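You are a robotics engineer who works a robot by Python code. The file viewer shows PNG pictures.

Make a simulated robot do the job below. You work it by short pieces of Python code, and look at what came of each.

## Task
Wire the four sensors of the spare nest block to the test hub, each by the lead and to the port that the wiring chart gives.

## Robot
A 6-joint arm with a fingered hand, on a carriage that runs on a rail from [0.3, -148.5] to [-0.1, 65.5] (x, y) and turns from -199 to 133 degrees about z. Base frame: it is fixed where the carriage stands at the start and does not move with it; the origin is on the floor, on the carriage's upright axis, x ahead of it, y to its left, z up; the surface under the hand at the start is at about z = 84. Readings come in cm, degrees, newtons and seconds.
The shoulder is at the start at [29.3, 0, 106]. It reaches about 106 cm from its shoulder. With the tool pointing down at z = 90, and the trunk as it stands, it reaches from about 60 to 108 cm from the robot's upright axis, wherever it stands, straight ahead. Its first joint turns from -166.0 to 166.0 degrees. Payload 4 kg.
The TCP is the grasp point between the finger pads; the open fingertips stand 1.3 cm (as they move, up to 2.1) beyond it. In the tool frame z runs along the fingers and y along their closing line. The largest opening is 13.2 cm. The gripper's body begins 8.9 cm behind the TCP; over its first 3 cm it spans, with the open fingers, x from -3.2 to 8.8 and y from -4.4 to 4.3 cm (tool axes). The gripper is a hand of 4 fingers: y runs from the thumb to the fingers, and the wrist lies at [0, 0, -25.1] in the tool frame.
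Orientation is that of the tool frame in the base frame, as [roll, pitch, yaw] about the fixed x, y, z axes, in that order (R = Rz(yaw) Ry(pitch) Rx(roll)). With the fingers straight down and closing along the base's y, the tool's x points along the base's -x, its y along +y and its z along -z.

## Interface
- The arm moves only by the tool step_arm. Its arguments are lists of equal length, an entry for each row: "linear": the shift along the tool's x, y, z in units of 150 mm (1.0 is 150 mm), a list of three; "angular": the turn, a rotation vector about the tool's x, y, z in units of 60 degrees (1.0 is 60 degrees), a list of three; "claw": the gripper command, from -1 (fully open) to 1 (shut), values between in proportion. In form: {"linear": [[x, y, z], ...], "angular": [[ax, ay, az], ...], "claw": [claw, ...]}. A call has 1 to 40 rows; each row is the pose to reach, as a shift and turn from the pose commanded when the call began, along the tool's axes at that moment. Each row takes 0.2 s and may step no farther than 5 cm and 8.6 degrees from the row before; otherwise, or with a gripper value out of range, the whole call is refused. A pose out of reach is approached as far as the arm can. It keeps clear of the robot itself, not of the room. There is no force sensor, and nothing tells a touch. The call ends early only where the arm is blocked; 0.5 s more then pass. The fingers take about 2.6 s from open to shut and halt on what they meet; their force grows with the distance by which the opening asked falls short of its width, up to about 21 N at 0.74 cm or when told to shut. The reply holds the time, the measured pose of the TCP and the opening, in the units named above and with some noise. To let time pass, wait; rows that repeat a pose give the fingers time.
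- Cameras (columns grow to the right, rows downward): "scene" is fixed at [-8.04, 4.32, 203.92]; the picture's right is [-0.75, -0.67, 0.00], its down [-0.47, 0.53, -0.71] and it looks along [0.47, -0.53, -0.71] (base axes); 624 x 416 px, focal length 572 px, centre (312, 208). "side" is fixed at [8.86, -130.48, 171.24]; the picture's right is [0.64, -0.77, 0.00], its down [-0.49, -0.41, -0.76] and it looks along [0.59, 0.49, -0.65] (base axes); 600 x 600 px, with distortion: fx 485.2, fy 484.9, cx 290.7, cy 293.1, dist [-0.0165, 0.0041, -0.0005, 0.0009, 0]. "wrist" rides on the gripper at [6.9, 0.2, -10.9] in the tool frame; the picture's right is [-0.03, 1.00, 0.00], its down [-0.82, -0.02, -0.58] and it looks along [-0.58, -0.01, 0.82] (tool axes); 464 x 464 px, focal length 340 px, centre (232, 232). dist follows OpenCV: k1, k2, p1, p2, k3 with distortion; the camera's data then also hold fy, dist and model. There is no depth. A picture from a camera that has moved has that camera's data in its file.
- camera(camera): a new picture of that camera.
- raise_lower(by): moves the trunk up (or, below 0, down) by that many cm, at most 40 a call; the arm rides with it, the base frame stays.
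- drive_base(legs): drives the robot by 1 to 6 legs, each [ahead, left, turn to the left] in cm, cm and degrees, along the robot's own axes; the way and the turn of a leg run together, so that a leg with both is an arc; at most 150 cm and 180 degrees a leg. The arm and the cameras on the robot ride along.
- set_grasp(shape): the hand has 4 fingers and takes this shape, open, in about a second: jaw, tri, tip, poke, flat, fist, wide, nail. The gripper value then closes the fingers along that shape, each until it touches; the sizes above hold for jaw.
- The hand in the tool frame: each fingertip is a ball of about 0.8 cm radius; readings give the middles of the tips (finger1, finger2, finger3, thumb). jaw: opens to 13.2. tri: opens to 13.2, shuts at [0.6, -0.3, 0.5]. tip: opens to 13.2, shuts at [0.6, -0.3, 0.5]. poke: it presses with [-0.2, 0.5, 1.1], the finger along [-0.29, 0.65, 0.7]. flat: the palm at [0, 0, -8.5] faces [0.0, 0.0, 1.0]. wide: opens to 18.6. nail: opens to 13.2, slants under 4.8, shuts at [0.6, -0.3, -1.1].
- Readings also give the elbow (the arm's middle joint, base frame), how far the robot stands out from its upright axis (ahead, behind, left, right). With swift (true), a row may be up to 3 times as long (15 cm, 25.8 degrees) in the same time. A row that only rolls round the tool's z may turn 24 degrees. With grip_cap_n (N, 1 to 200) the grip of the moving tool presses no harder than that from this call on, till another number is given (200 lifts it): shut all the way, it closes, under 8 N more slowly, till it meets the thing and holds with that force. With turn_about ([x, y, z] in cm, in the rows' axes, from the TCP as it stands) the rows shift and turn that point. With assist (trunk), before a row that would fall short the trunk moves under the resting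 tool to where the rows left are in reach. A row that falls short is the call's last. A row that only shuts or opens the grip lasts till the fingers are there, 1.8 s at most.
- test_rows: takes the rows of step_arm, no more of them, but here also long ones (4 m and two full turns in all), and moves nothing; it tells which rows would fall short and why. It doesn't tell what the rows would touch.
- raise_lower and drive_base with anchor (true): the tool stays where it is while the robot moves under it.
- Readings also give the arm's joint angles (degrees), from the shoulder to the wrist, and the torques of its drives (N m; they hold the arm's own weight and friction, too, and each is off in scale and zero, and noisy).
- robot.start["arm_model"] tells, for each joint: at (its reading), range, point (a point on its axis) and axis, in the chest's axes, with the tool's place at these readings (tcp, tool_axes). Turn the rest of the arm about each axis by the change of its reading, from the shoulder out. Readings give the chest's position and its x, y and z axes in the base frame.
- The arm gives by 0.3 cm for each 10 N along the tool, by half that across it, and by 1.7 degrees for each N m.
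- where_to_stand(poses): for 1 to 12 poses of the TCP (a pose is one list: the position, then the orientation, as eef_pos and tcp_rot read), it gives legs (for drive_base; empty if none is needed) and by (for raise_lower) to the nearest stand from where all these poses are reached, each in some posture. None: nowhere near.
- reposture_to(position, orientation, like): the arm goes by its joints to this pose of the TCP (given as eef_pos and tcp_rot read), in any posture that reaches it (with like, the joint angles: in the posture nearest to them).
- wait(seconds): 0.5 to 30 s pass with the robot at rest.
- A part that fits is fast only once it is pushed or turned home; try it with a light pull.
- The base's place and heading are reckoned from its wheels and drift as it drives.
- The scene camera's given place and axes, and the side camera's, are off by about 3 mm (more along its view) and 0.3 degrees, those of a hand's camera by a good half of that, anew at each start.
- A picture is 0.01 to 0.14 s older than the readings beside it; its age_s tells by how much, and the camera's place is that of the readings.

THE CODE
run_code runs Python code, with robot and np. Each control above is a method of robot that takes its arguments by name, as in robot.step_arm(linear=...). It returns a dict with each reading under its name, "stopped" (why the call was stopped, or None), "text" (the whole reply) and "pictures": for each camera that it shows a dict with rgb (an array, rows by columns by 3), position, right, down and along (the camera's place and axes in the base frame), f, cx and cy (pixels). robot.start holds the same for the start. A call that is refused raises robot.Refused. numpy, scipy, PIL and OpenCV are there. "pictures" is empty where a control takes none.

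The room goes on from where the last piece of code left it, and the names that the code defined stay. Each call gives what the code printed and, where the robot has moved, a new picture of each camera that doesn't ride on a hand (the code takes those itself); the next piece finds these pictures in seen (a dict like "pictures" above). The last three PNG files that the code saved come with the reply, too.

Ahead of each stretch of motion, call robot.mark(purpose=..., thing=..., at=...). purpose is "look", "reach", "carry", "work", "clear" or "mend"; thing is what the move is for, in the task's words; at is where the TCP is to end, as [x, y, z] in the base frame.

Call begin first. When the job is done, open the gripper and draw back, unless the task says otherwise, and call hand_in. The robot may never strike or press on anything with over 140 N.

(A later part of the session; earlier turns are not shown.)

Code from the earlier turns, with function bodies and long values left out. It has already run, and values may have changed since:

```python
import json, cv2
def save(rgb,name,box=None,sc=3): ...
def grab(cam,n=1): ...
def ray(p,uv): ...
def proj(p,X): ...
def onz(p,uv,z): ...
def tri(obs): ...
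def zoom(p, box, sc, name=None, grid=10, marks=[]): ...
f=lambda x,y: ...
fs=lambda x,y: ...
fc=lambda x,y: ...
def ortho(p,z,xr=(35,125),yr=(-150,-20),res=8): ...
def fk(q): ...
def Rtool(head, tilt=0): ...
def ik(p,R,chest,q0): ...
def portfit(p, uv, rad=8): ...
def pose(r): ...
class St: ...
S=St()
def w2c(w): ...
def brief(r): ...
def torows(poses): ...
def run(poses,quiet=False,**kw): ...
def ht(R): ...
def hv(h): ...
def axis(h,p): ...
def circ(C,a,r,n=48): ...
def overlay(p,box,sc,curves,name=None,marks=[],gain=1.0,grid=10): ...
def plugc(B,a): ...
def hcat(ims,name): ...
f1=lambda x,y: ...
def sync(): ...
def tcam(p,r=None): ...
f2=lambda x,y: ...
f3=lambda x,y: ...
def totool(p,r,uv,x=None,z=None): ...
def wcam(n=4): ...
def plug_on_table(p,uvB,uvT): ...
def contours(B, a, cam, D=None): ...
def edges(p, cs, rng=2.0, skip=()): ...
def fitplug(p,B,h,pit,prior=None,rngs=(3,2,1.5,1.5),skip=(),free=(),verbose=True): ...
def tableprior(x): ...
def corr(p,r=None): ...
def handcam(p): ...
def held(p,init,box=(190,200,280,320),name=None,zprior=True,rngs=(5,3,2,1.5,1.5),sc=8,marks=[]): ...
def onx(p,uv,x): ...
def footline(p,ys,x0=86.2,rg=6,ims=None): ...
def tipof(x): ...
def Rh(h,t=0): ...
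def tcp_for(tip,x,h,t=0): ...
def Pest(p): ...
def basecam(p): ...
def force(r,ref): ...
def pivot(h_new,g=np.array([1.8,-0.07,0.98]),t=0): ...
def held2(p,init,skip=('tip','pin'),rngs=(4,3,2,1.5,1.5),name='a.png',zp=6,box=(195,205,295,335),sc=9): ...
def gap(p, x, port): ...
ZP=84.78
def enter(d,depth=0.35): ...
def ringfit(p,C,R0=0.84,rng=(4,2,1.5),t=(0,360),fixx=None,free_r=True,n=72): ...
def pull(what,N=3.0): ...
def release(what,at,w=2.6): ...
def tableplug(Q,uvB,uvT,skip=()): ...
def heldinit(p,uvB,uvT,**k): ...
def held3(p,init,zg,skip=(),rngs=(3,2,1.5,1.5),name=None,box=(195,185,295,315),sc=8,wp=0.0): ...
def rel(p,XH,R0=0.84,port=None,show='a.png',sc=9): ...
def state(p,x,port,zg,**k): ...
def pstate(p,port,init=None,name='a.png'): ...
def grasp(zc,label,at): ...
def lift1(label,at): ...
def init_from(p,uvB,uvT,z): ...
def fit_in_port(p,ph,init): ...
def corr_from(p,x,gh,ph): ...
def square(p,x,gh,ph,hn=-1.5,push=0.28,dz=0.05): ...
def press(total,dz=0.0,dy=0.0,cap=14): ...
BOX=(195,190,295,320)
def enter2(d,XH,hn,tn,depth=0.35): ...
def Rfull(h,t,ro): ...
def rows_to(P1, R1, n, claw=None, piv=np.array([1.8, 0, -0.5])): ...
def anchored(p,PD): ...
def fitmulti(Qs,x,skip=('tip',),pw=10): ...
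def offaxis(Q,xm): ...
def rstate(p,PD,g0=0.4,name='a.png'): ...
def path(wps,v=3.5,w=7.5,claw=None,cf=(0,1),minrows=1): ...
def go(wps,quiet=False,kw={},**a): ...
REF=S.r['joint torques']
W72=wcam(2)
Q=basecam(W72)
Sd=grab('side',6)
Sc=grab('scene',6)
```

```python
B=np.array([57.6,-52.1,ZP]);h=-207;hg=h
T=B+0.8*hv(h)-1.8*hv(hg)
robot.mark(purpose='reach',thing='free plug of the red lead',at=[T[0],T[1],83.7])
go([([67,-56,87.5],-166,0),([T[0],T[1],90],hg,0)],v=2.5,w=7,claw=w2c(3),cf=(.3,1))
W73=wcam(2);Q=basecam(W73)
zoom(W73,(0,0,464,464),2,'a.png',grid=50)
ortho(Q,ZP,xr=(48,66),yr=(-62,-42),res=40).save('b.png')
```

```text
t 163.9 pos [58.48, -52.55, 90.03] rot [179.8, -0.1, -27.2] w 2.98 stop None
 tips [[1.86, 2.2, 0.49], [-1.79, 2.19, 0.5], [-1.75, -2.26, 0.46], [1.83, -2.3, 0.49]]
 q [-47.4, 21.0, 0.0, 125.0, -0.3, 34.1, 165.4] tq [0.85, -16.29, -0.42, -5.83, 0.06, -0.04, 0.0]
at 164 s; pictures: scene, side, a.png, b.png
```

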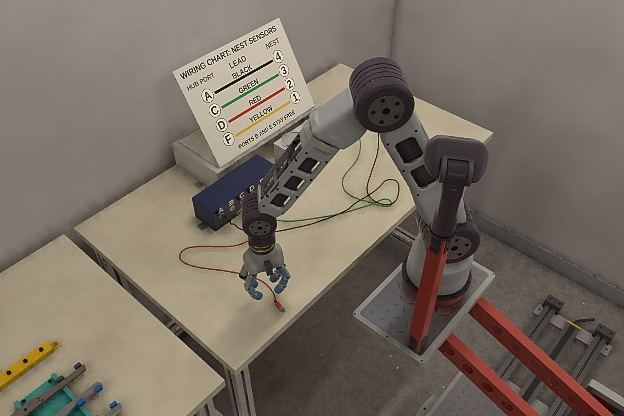

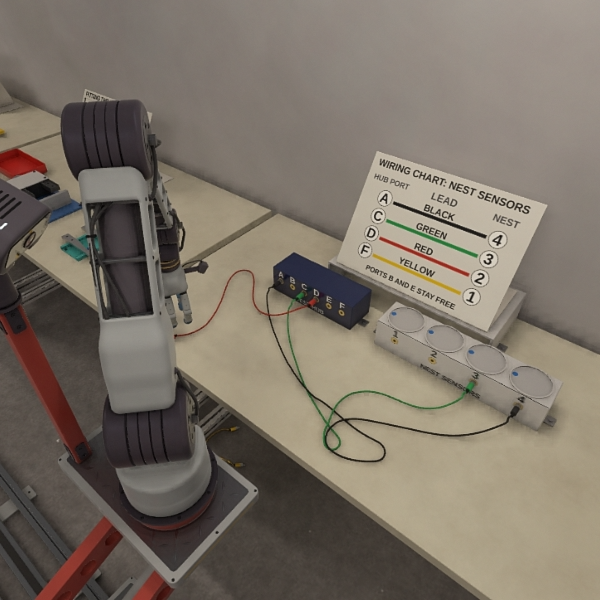

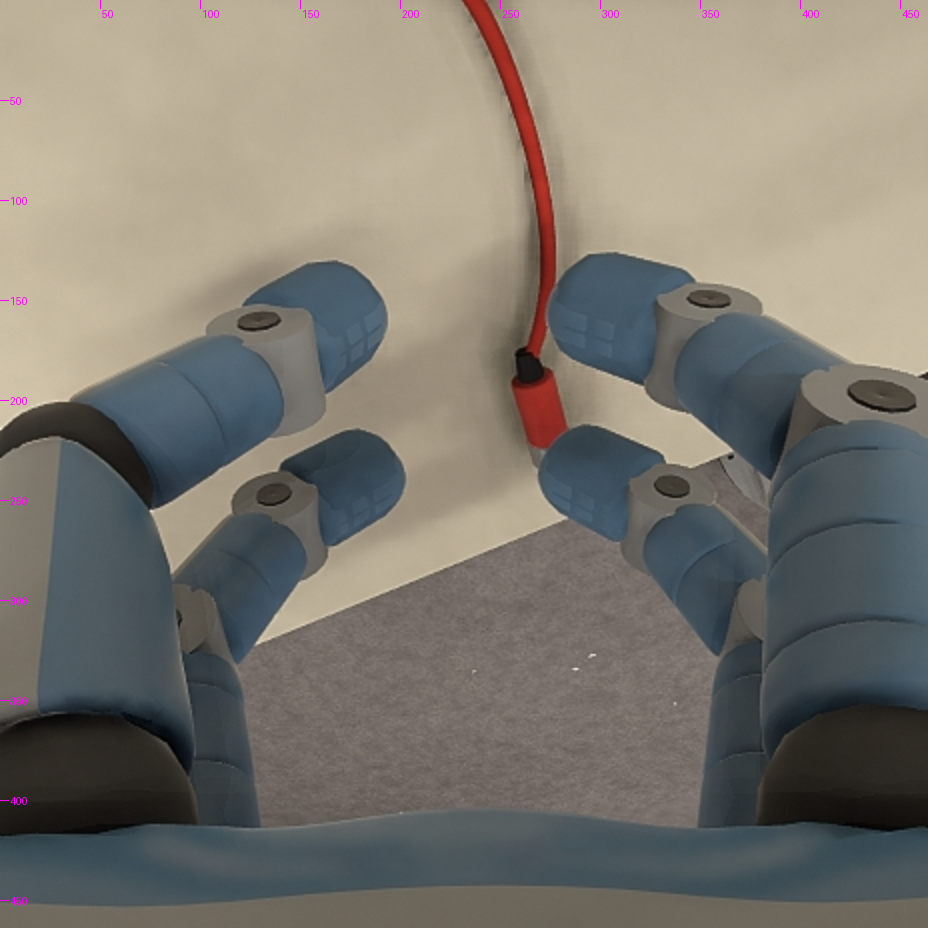

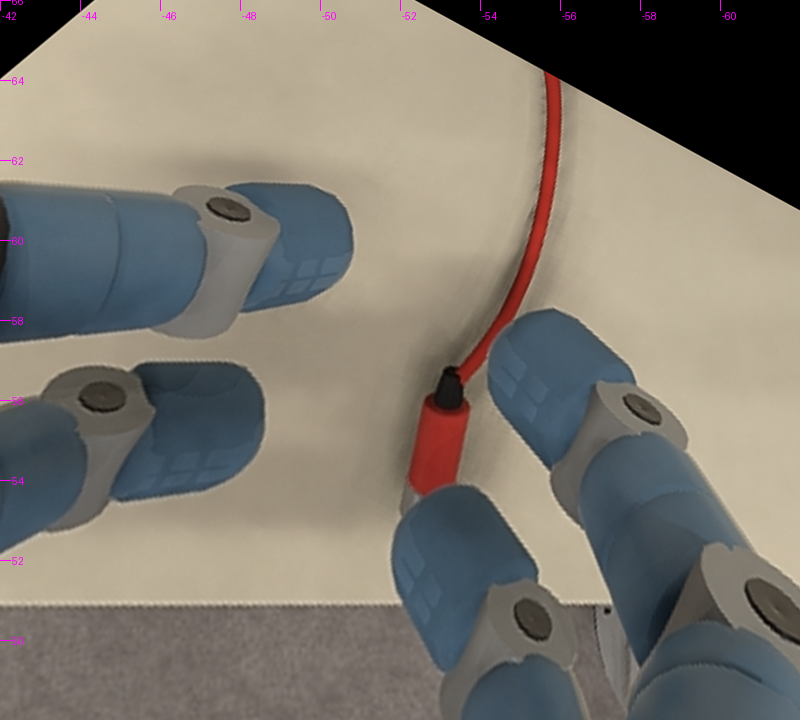

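```python
r=robot.set_grasp(shape='nail');S.claw=-1;S.r=r
W74=wcam(2);Q=basecam(W74)
zoom(W74,(220,150,320,260),8,'a.png',grid=10)
ortho(Q,ZP,xr=(48,66),yr=(-62,-42),res=40).save('b.png')
```

```text
at 169 s; pictures: scene, side, a.png, b.png
```

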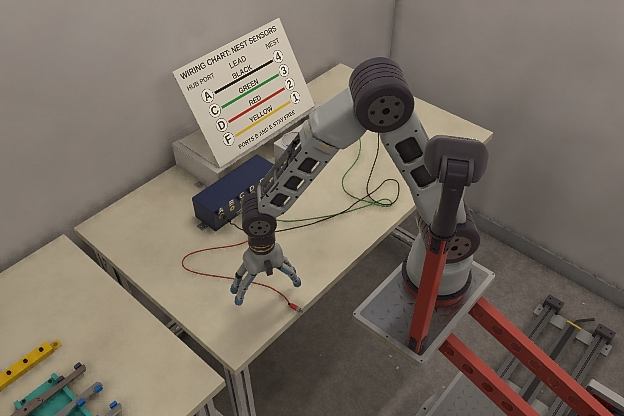

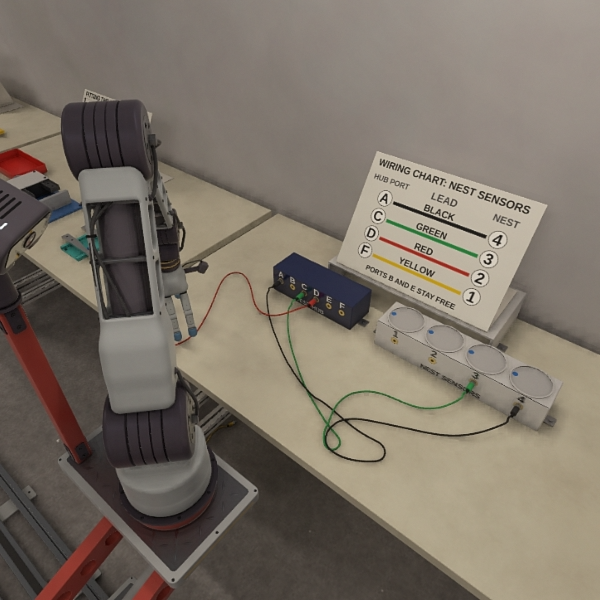

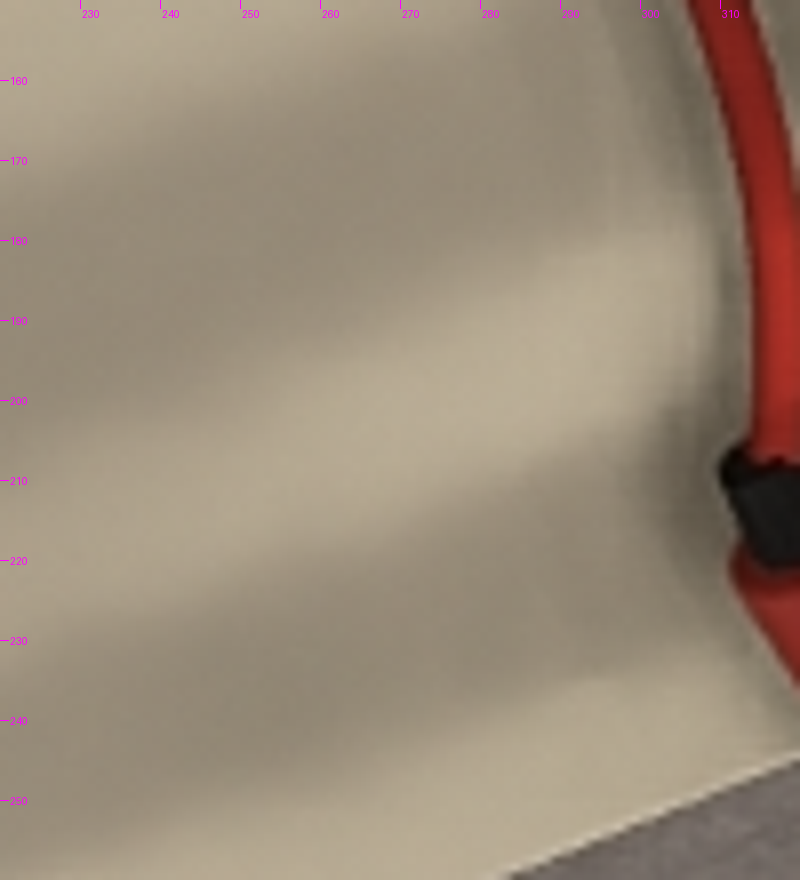

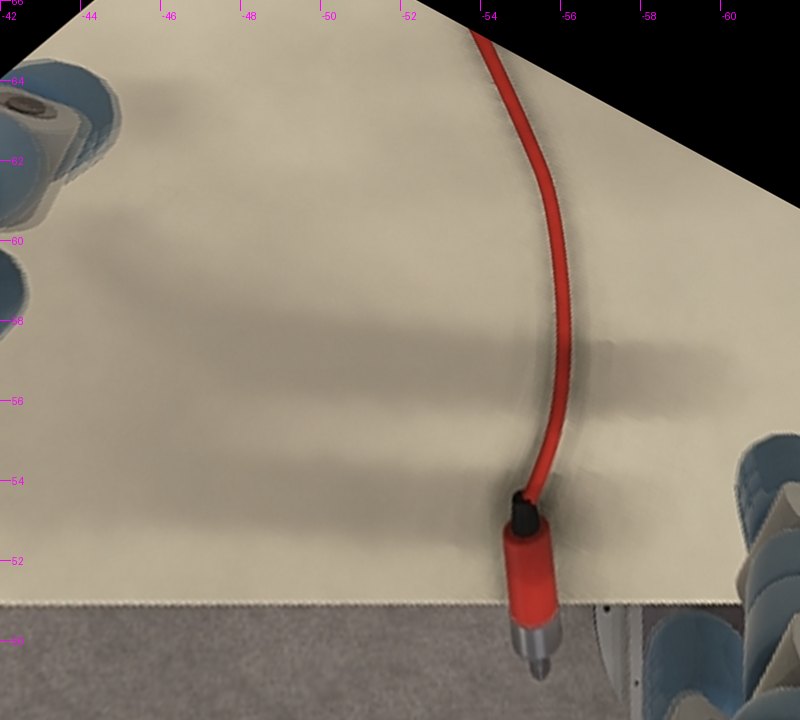

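```python
W75=wcam(1);Sc=grab('scene',1);Q=basecam(W75)
zoom(W75,(0,0,464,464),2,'a.png',grid=50)
ortho(Q,84.4,xr=(44,66),yr=(-64,-42),res=36).save('b.png')
zoom(Sc,(160,200,400,400),4,'c.png',grid=20)
```

```text
at 173 s; pictures: a.png, b.png, c.png
```

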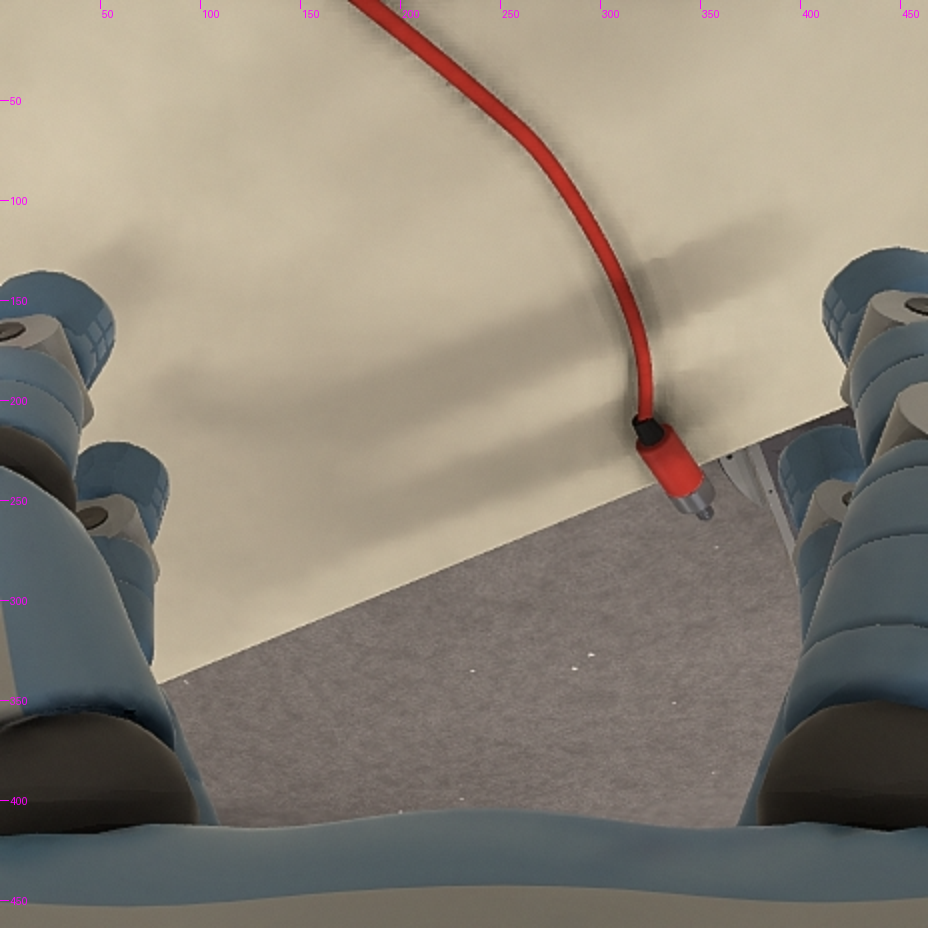

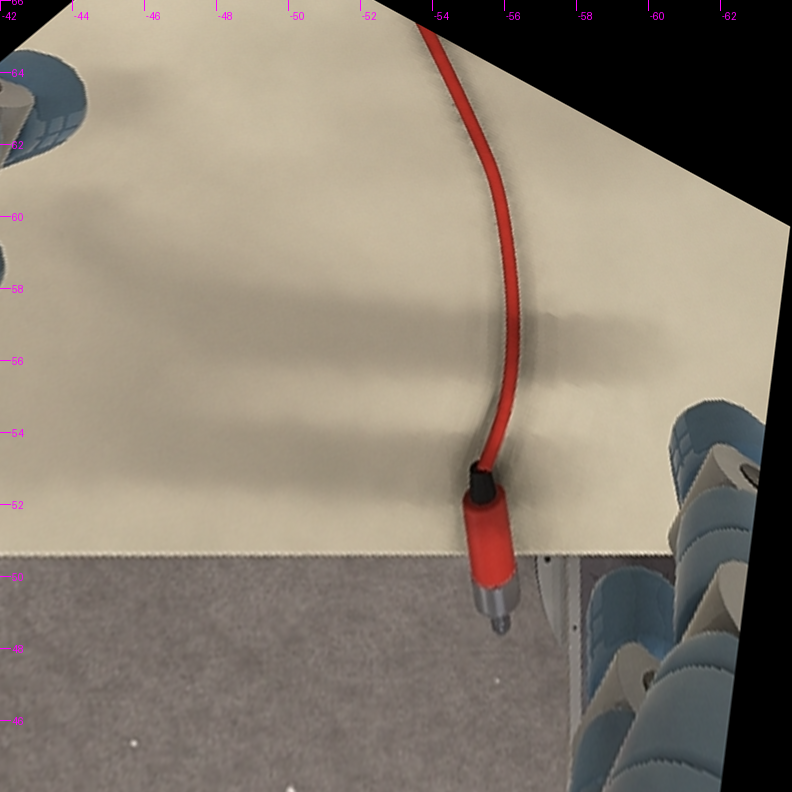

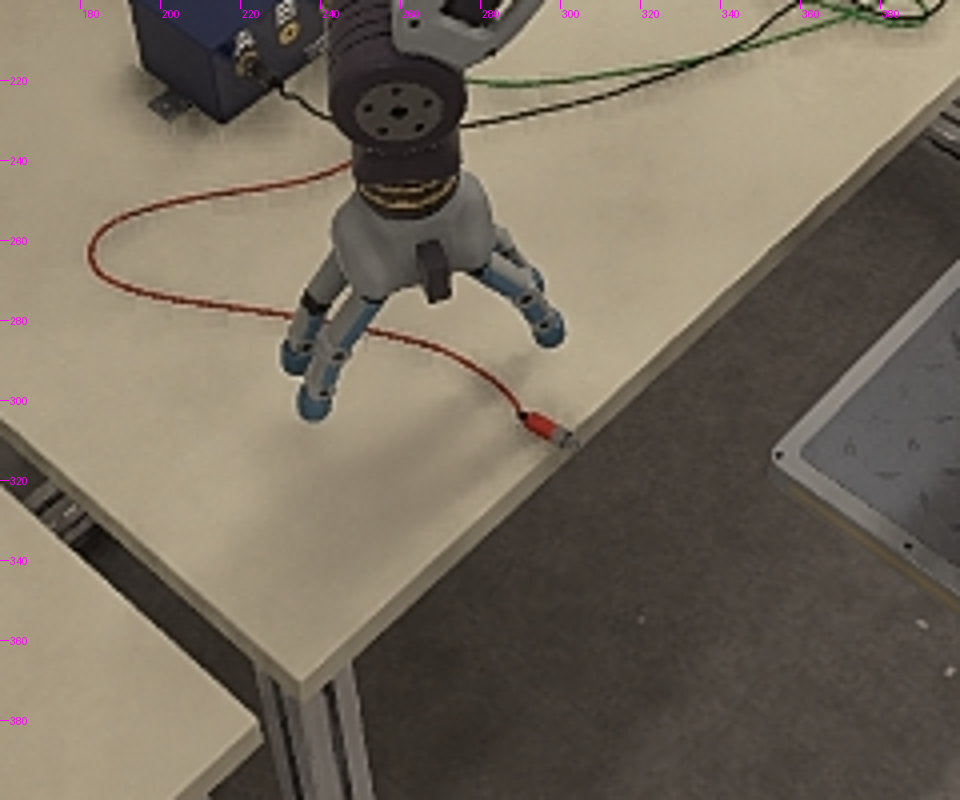

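```python
W76=wcam(1);Q=basecam(W76)
tp=W75['rgb'][205:262,312:362].astype(np.float32);mt=cv2.matchTemplate(W76['rgb'].astype(np.float32),tp,cv2.TM_SQDIFF);_,_,ml,_=cv2.minMaxLoc(mt)
du=np.array(ml)-[312,205];print('shift px',du)
B=onz(Q,np.array([326.5,219])+du,ZP);Tt=onz(Q,np.array([353.5,259])+du,ZP);h=np.degrees(np.arctan2(*(Tt-B)[1::-1]));h=h-360 if h>0 else h
print(B,Tt,h,np.linalg.norm(Tt-B))
hg=h-2;T=B+0.8*hv(h)-1.8*hv(hg)
if np.abs(du).max()<15:
    robot.mark(purpose='reach',thing='free plug of the red lead',at=[T[0],T[1],83.7])
    go([([T[0],T[1],87.6],hg,0),([T[0],T[1],85.8],hg,0)],v=2,claw=w2c(2.8),minrows=14,cf=(0,.85))
W77=wcam(1);Q=basecam(W77);REF=S.r['joint torques']
zoom(W77,(170,170,310,330),6,'a.png',grid=10)
ortho(Q,ZP,xr=(46,58),yr=(-62,-49),res=60).save('b.png')
```

```text
shift px [0 0]
[ 52.511 -55.411  84.78 ] [ 48.845 -55.889  84.78 ] -172.57760844936405 3.6975740926725162
t 175.9 pos [53.42, -55.24, 85.74] rot [-179.9, 0.0, 5.4] w 2.93 stop None
 tips [[1.83, 2.03, -1.11], [-1.76, 2.1, -1.23], [-1.83, -2.06, -1.16], [1.78, -2.29, -1.0]]
 q [-50.1, 21.5, 0.0, 135.2, 0.2, 23.1, 135.2] tq [0.38, -16.19, -0.22, -3.85, -0.01, -0.09, -0.04]
at 176 s; pictures: scene, side, a.png, b.png
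```

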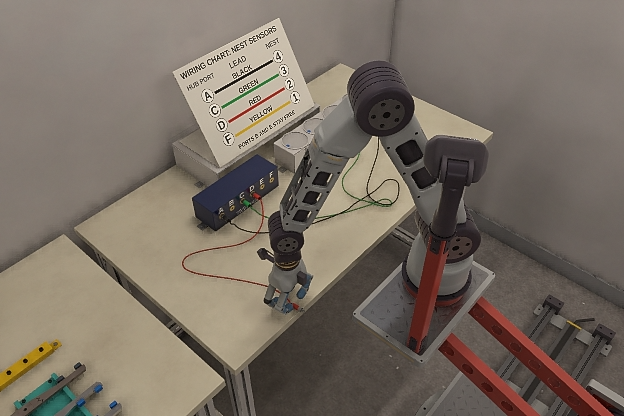

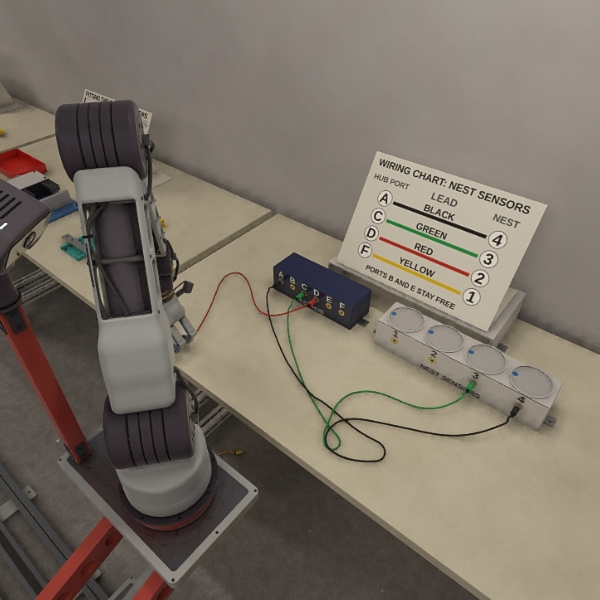

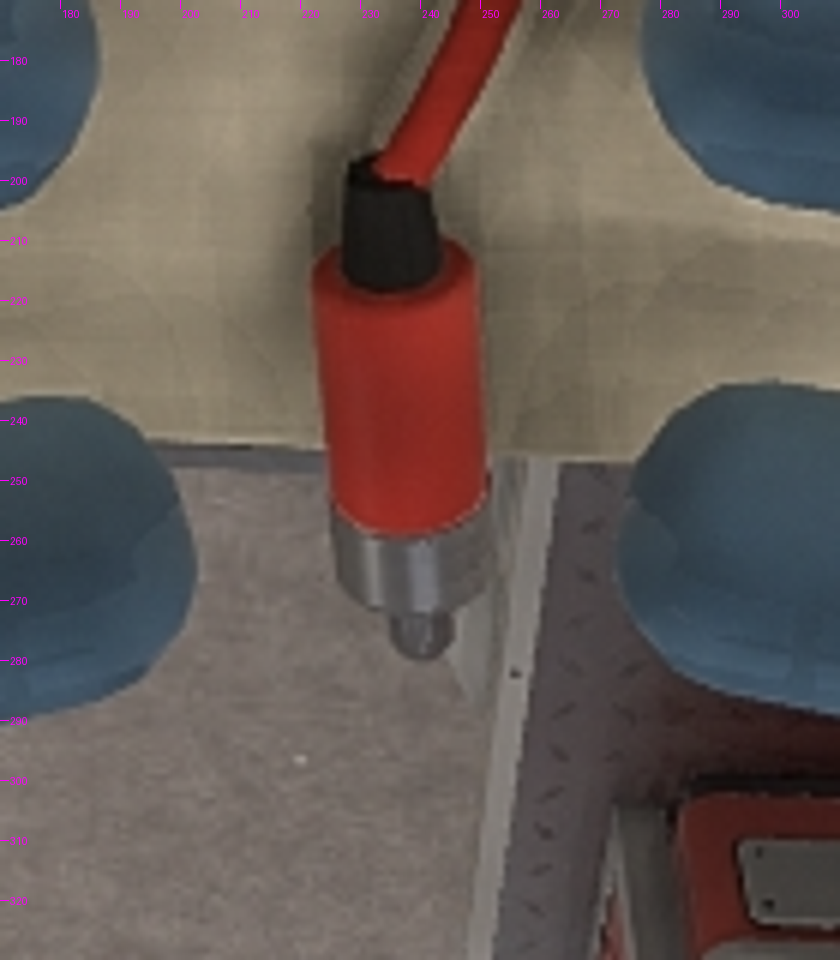

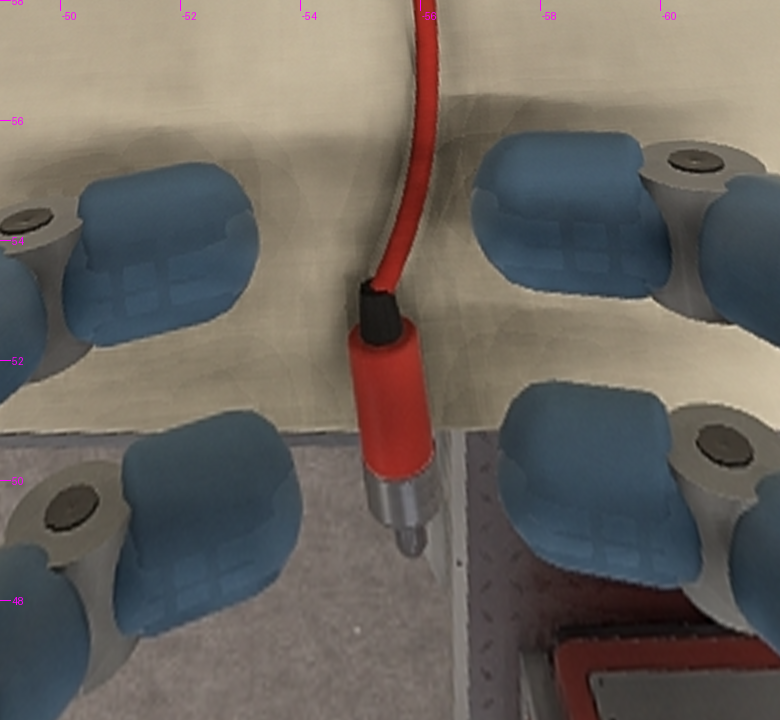

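```python
Wg,zg=grasp(83.62,'',None);print(zg)
W78=lift1('free plug of the red lead to nest 2',[80.5,-107.5,89.6])
hcat([zoom(Wg,BOX,6),zoom(W78,BOX,6)],'a.png')
```

```text
down [53.48, -55.33, 83.66] [-0.533  0.392 -3.024] [[1.77, 2.11, -1.21], [-1.87, 2.19, -1.06], [-1.77, -2.22, -1.1], [1.83, -2.24, -1.11]]
t 182.3 pos [53.46, -55.35, 83.65] rot [-179.8, 0.0, 5.2] w 0.57 stop None
 tips [[1.85, 0.73, -0.99], [-1.88, 1.2, -1.11], [-1.79, -1.37, -1.12], [1.83, -1.02, -1.07]]
 q [-50.0, 24.6, 0.0, 135.6, 0.3, 19.7, 135.1] tq [-0.14, -15.79, -0.51, -3.06, -0.03, -0.21, 0.04]
[-0.41   0.57  -2.999] [ 53.466 -55.337  83.69 ]
1.0897046932617087
t 183.5 pos [53.49, -55.23, 85.33] rot [-179.9, 0.0, 5.4] w 0.33 stop None
 tips [[1.84, 0.59, -0.93], [-1.81, 1.22, -1.11], [-1.81, -1.35, -1.12], [1.74, -0.86, -1.04]]
 q [-50.1, 22.3, 0.0, 135.4, 0.2, 22.1, 135.2] tq [0.82, -15.62, -0.49, -4.1, 0.05, -0.05, -0.05]
at 184 s; pictures: scene, side, a.png
```

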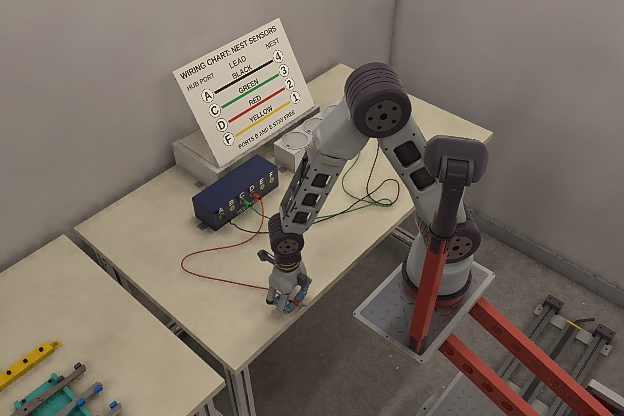

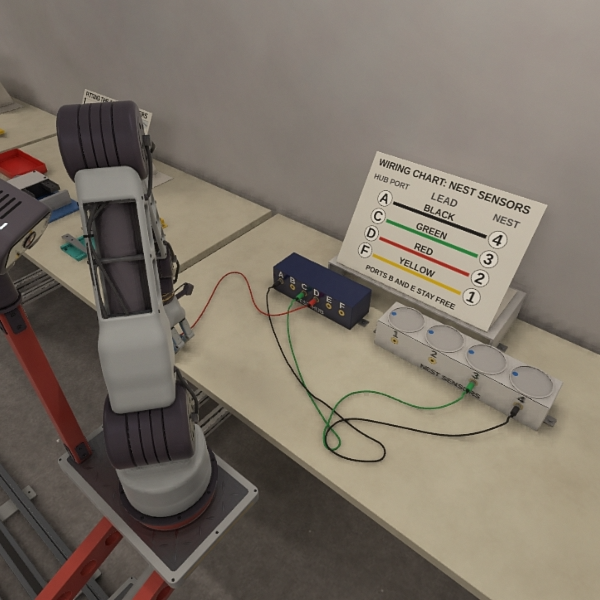

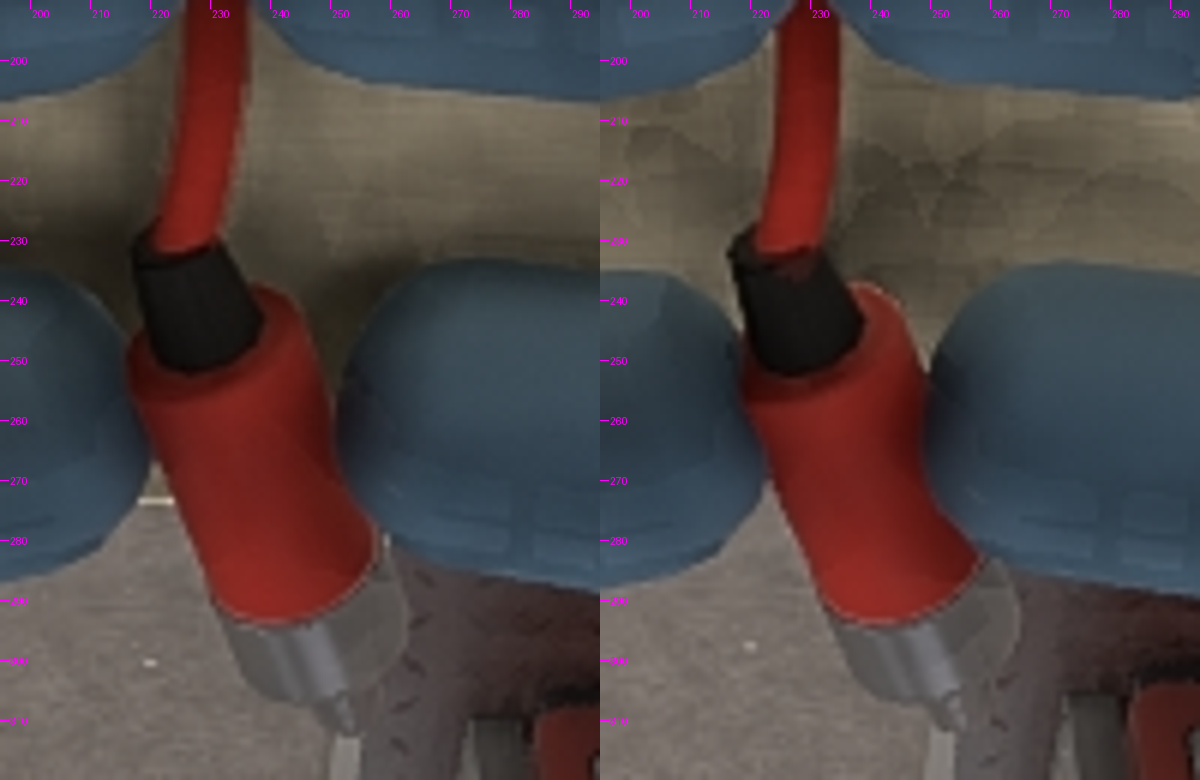

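```python
ZG=0.96;BOX=(195,215,295,345)
XH,im=held3(W78,init_from(W78,(234,246),(253,308),ZG),ZG,box=BOX,sc=7)
print(XH)
XW=86.1;port=np.array([XW,-107.48,88.68]);he=-min(XH[3],14)*0.75
T=tcp_for(port-[1.3,0,0],XH,he);print(T,he)
robot.mark(purpose='carry',thing='free plug of the red lead to nest 2',at=list(T))
go([([55,-57,91],-170,0),([59,-70,97],-125,0),([63,-92,97],-65,0),([71,-105,93.5],-25,0),(T-[2.5,0,-0.4],he,0),(T,he,0)],v=3.5,w=7.5)
REF=S.r['joint torques']
W79=wcam(3)
XH2,im2=held3(W79,XH,ZG,box=BOX,sc=7);print(XH2)
hcat([im,im2],'a.png')
zoom(W79,(0,0,464,464),2,'b.png',grid=50)
```

```text
fit n 99 rms 0.61 [ 1.139 -0.26   0.957 16.769  0.445]
 tip [4.538 0.765 0.984] grip [ 1.8   -0.06   0.962] tip px [255.766 308.217]
[ 1.139 -0.26   0.957 16.769  0.445]
[  80.199 -107.405   87.696] -10.5
t 189.4 pos [80.03, -107.26, 87.73] rot [179.9, -0.1, 169.4] w 0.32 stop None
 tips [[1.84, 0.59, -0.93], [-1.81, 1.22, -1.11], [-1.81, -1.35, -1.12], [1.74, -0.86, -1.04]]
 q [24.8, 34.9, 0.0, 103.7, -0.1, 41.7, -103.6] tq [0.52, -22.83, -0.35, -6.43, 0.11, -0.09, -0.04]
fit n 90 rms 0.61 [ 1.152 -0.237  0.942 16.435  1.467]
 tip [4.556 0.767 1.033] grip [ 1.8   -0.046  0.96 ] tip px [255.88  309.368]
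[ 1.152 -0.237  0.942 16.435  1.467]
at 190 s; pictures: scene, side, a.png, b.png
```

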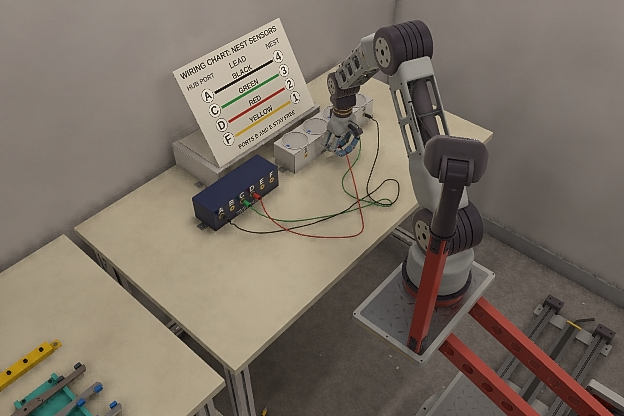

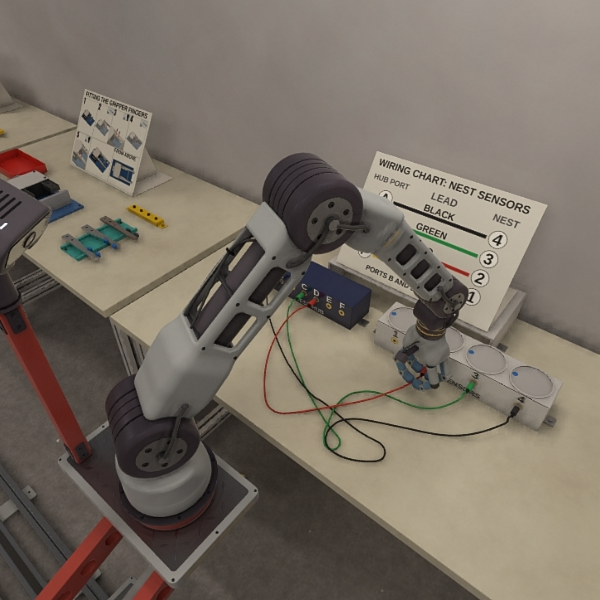

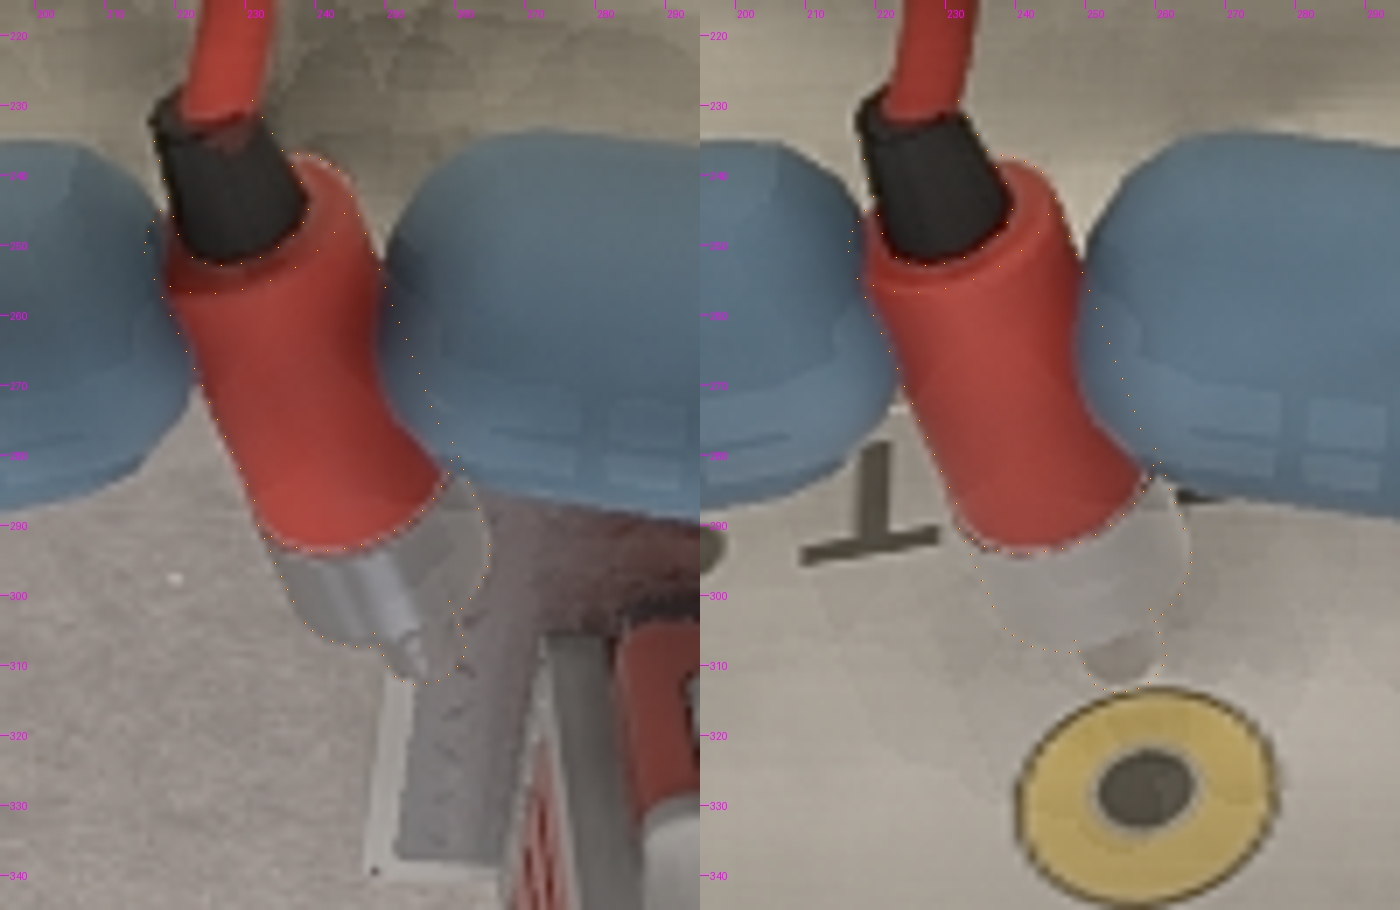

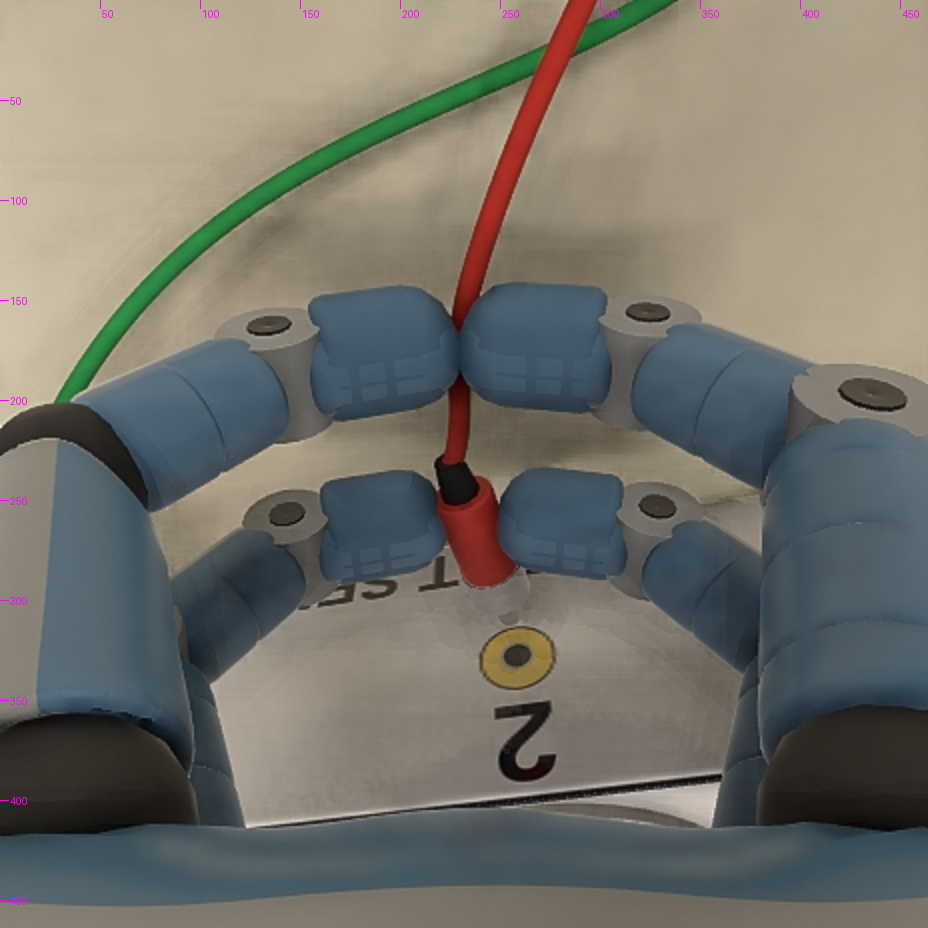

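```python
XH=XH2
Q=basecam(W79)
print(ringfit(Q,port,R0=0.823,free_r=False)[:3])
print(ringfit(Q,port,R0=0.823,fixx=86.1)[:3])
d,port2=rel(W79,XH,R0=0.823,port=port)
Sc=grab('scene',3);zoom(Sc,(220,340,340,416),8,'b.png',grid=10)
```

```text
(array([  86.047, -107.491,   88.623,    0.823]), 72, np.float64(0.059842577725841575))
(array([  86.1  , -107.497,   88.58 ,    0.826]), 72, np.float64(0.05984257772549342))
port [  86.1   -107.497   88.58     0.826] 72 0.06 tip [  84.602 -107.381   88.762] port-tip [ 1.498 -0.115 -0.182] Pest [  79.98  -107.298   87.739] cmd [  80.199 -107.405   87.696]
at 194 s; pictures: a.png, b.png
```

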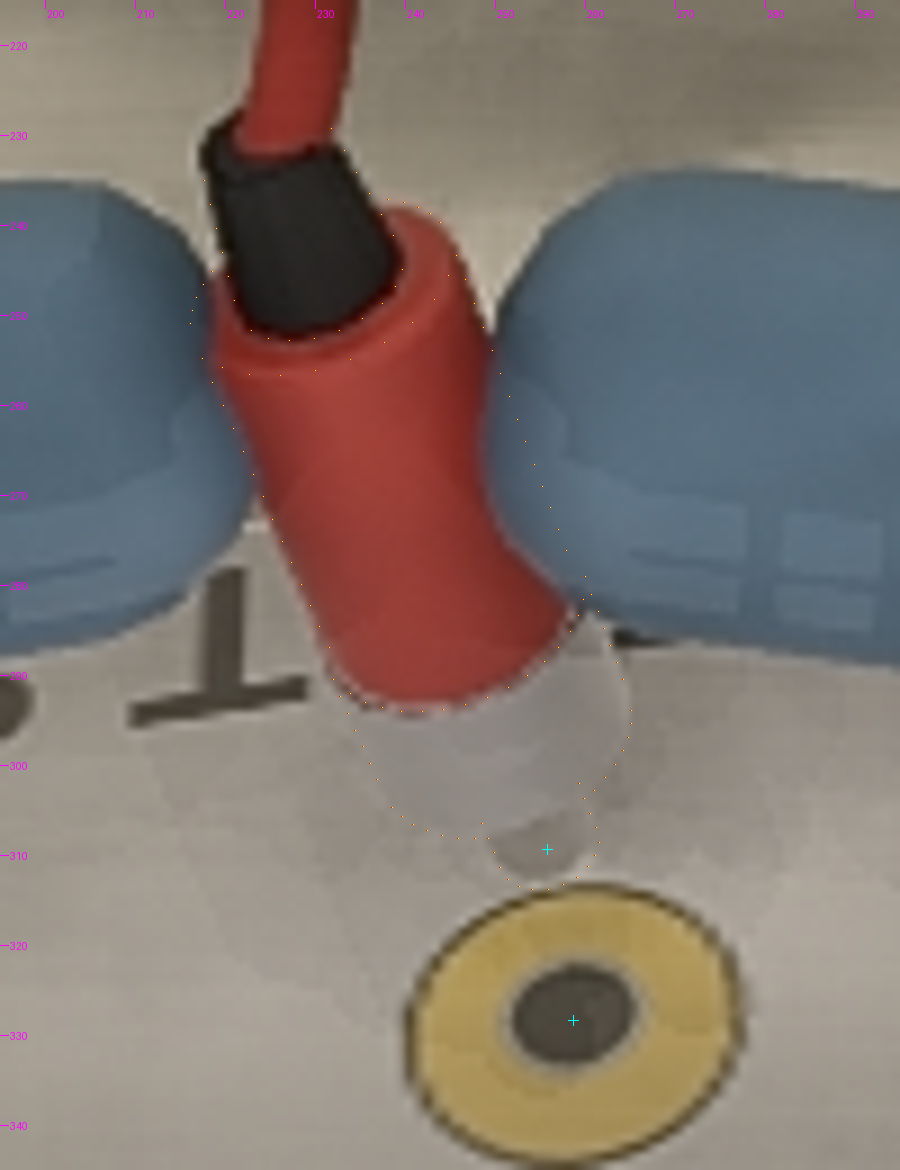

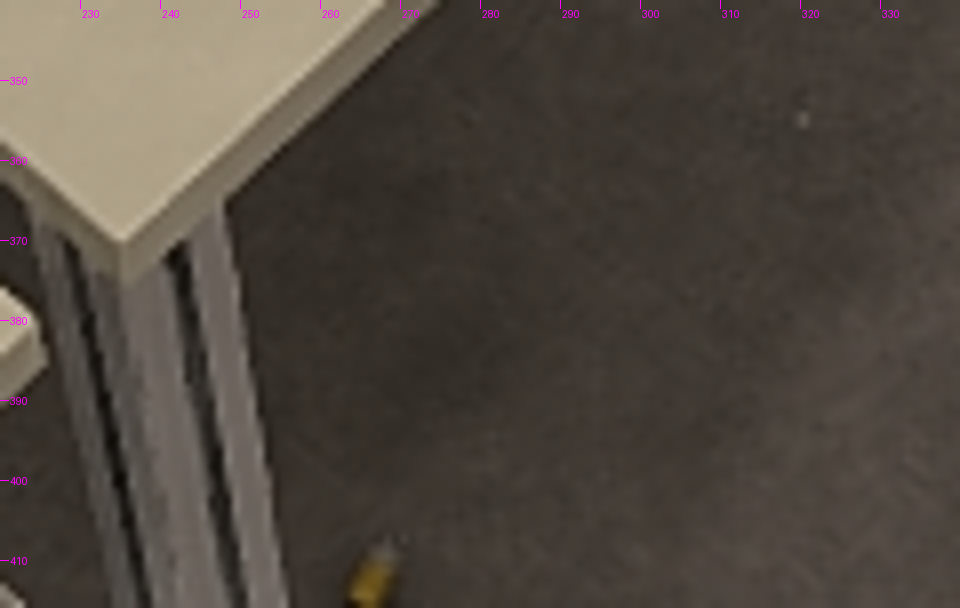

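```python
XW=86.06
XH=np.array([1.139,-0.25,0.957,16.2,0.445])
d,port=rel(W79,XH,R0=0.823,port=port)
d[2]+=0.04
robot.mark(purpose='work',thing='red plug into nest port 2',at=list(S.P+d+[0.9,0,0]))
enter(d,0.35)
W80=wcam(3)
x,g,gh,ph=pstate(W80,port,(0.6,XH[3],0));print(x,g,gh)
```

```text
port [  86.06  -107.492   88.613    0.824] 72 0.06 tip [  84.589 -107.406   88.713] port-tip [ 1.471 -0.086 -0.1  ] Pest [  79.98  -107.298   87.739] cmd [  80.199 -107.405   87.696]
t 195.6 pos [81.68, -107.41, 87.62] rot [179.9, -0.1, 169.3] w 0.3 stop None
 tips [[1.84, 0.59, -0.93], [-1.81, 1.22, -1.11], [-1.81, -1.35, -1.12], [1.74, -0.86, -1.04]]
 q [24.2, 36.7, 0.0, 100.4, 0.0, 43.1, -103.0] tq [-0.76, -24.0, -0.33, -8.36, 0.36, -1.04, 0.03]
port in hand [4.283 0.78  0.991] 40 0.14
 fit [ 1.036 -0.271  1.013 17.777 -0.4  ] gap 0.65 grip [ 1.8   -0.026  1.008]
 axis [ 0.992  0.125 -0.01 ] F [4.249 0.038 0.541] Pest [  81.704 -107.444   87.619] cmd [  82.02  -107.491   87.635]
[ 1.036 -0.271  1.013 17.777 -0.4  ] 0.6527568252415636 [ 1.8   -0.026  1.008]
at 196 s; pictures: scene, side, a.png
```

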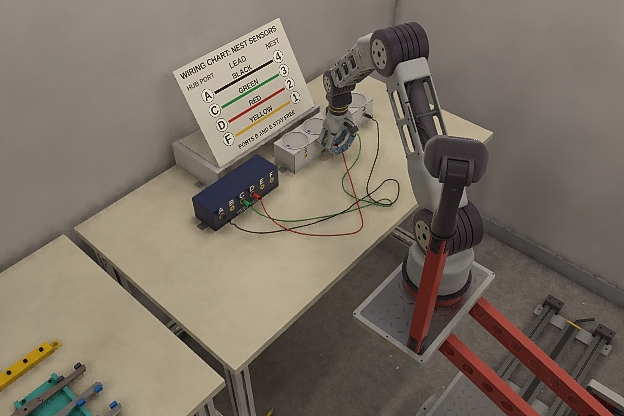

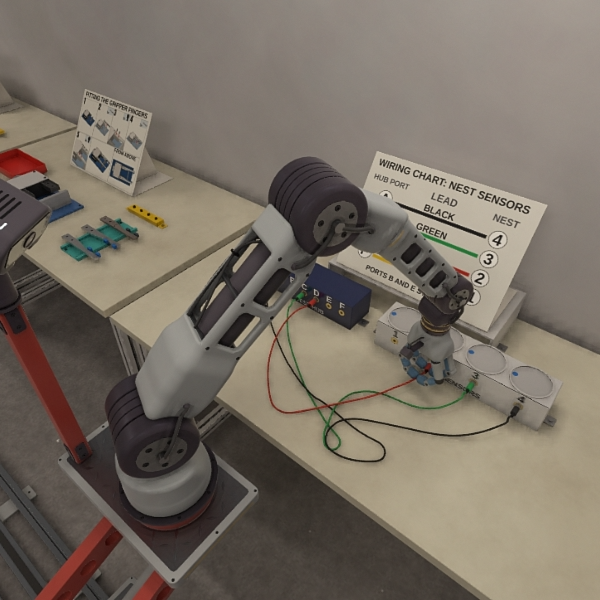

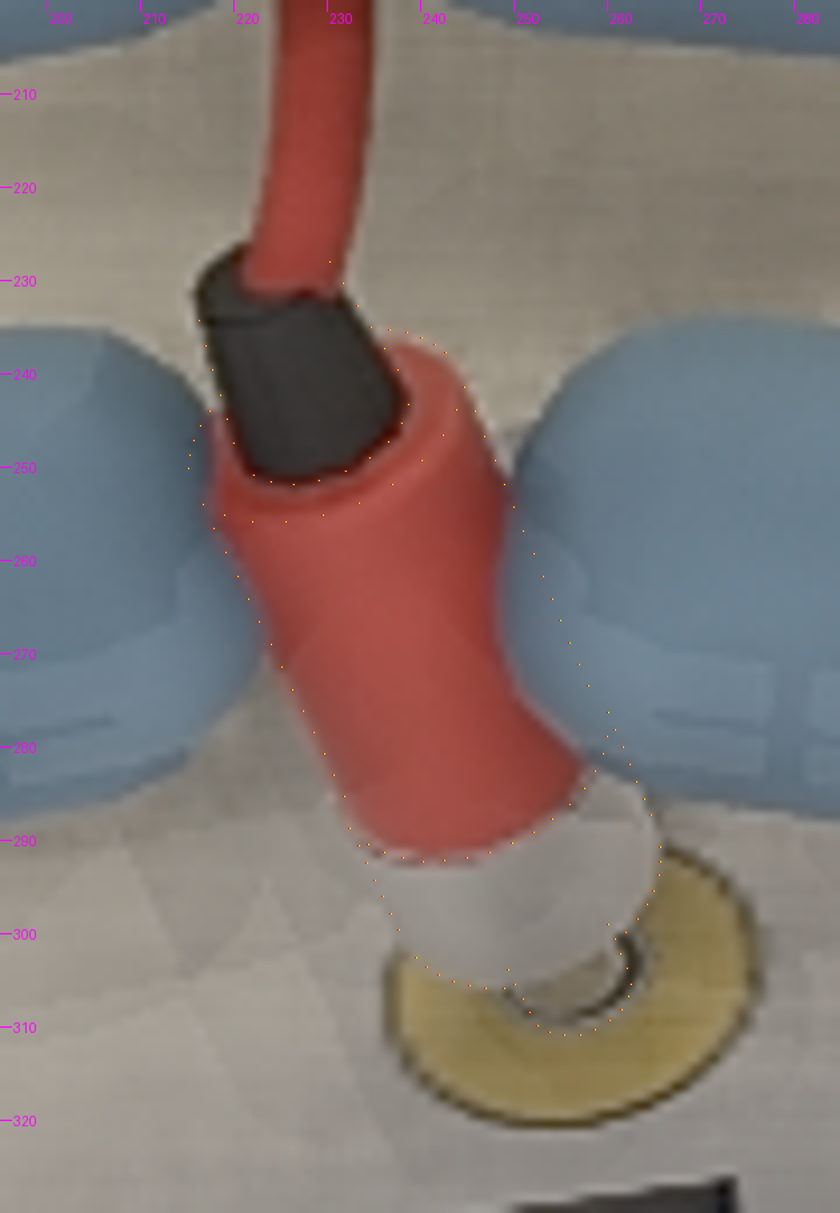

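```python
square(W80,x,gh,ph,hn=-2.5,push=0.22)
W81=wcam(3)
x,g,gh,ph=pstate(W81,port,(0.5,4,0));print(x,g,gh,corr_from(W81,x,gh,ph))
```

```text
cor [0.    0.334 0.025]
t 201.0 pos [81.89, -107.49, 87.66] rot [-179.9, 0.0, 177.2] w 0.3 stop None
 tips [[1.84, 0.59, -0.93], [-1.77, 1.08, -1.15], [-1.81, -1.35, -1.12], [1.82, -0.95, -1.12]]
 q [24.1, 36.7, 0.0, 100.3, -0.1, 43.0, -110.6] tq [-1.54, -23.44, -0.35, -8.46, 0.48, -0.86, -0.05]
port in hand [4.15  0.163 0.932] 40 0.15
 fit [ 0.903 -0.192  1.091  6.16  -2.832] gap 0.51 grip [ 1.8   -0.095  1.046]
 axis [ 0.997  0.059 -0.05 ] F [4.11  1.271 0.633] Pest [  81.907 -107.462   87.725] cmd [  82.208 -107.406   87.66 ]
[ 0.903 -0.192  1.091  6.16  -2.832] 0.5102670038787376 [ 1.8   -0.095  1.046] [ 0.     0.143 -0.117]
at 201 s; pictures: scene, side, a.png
```

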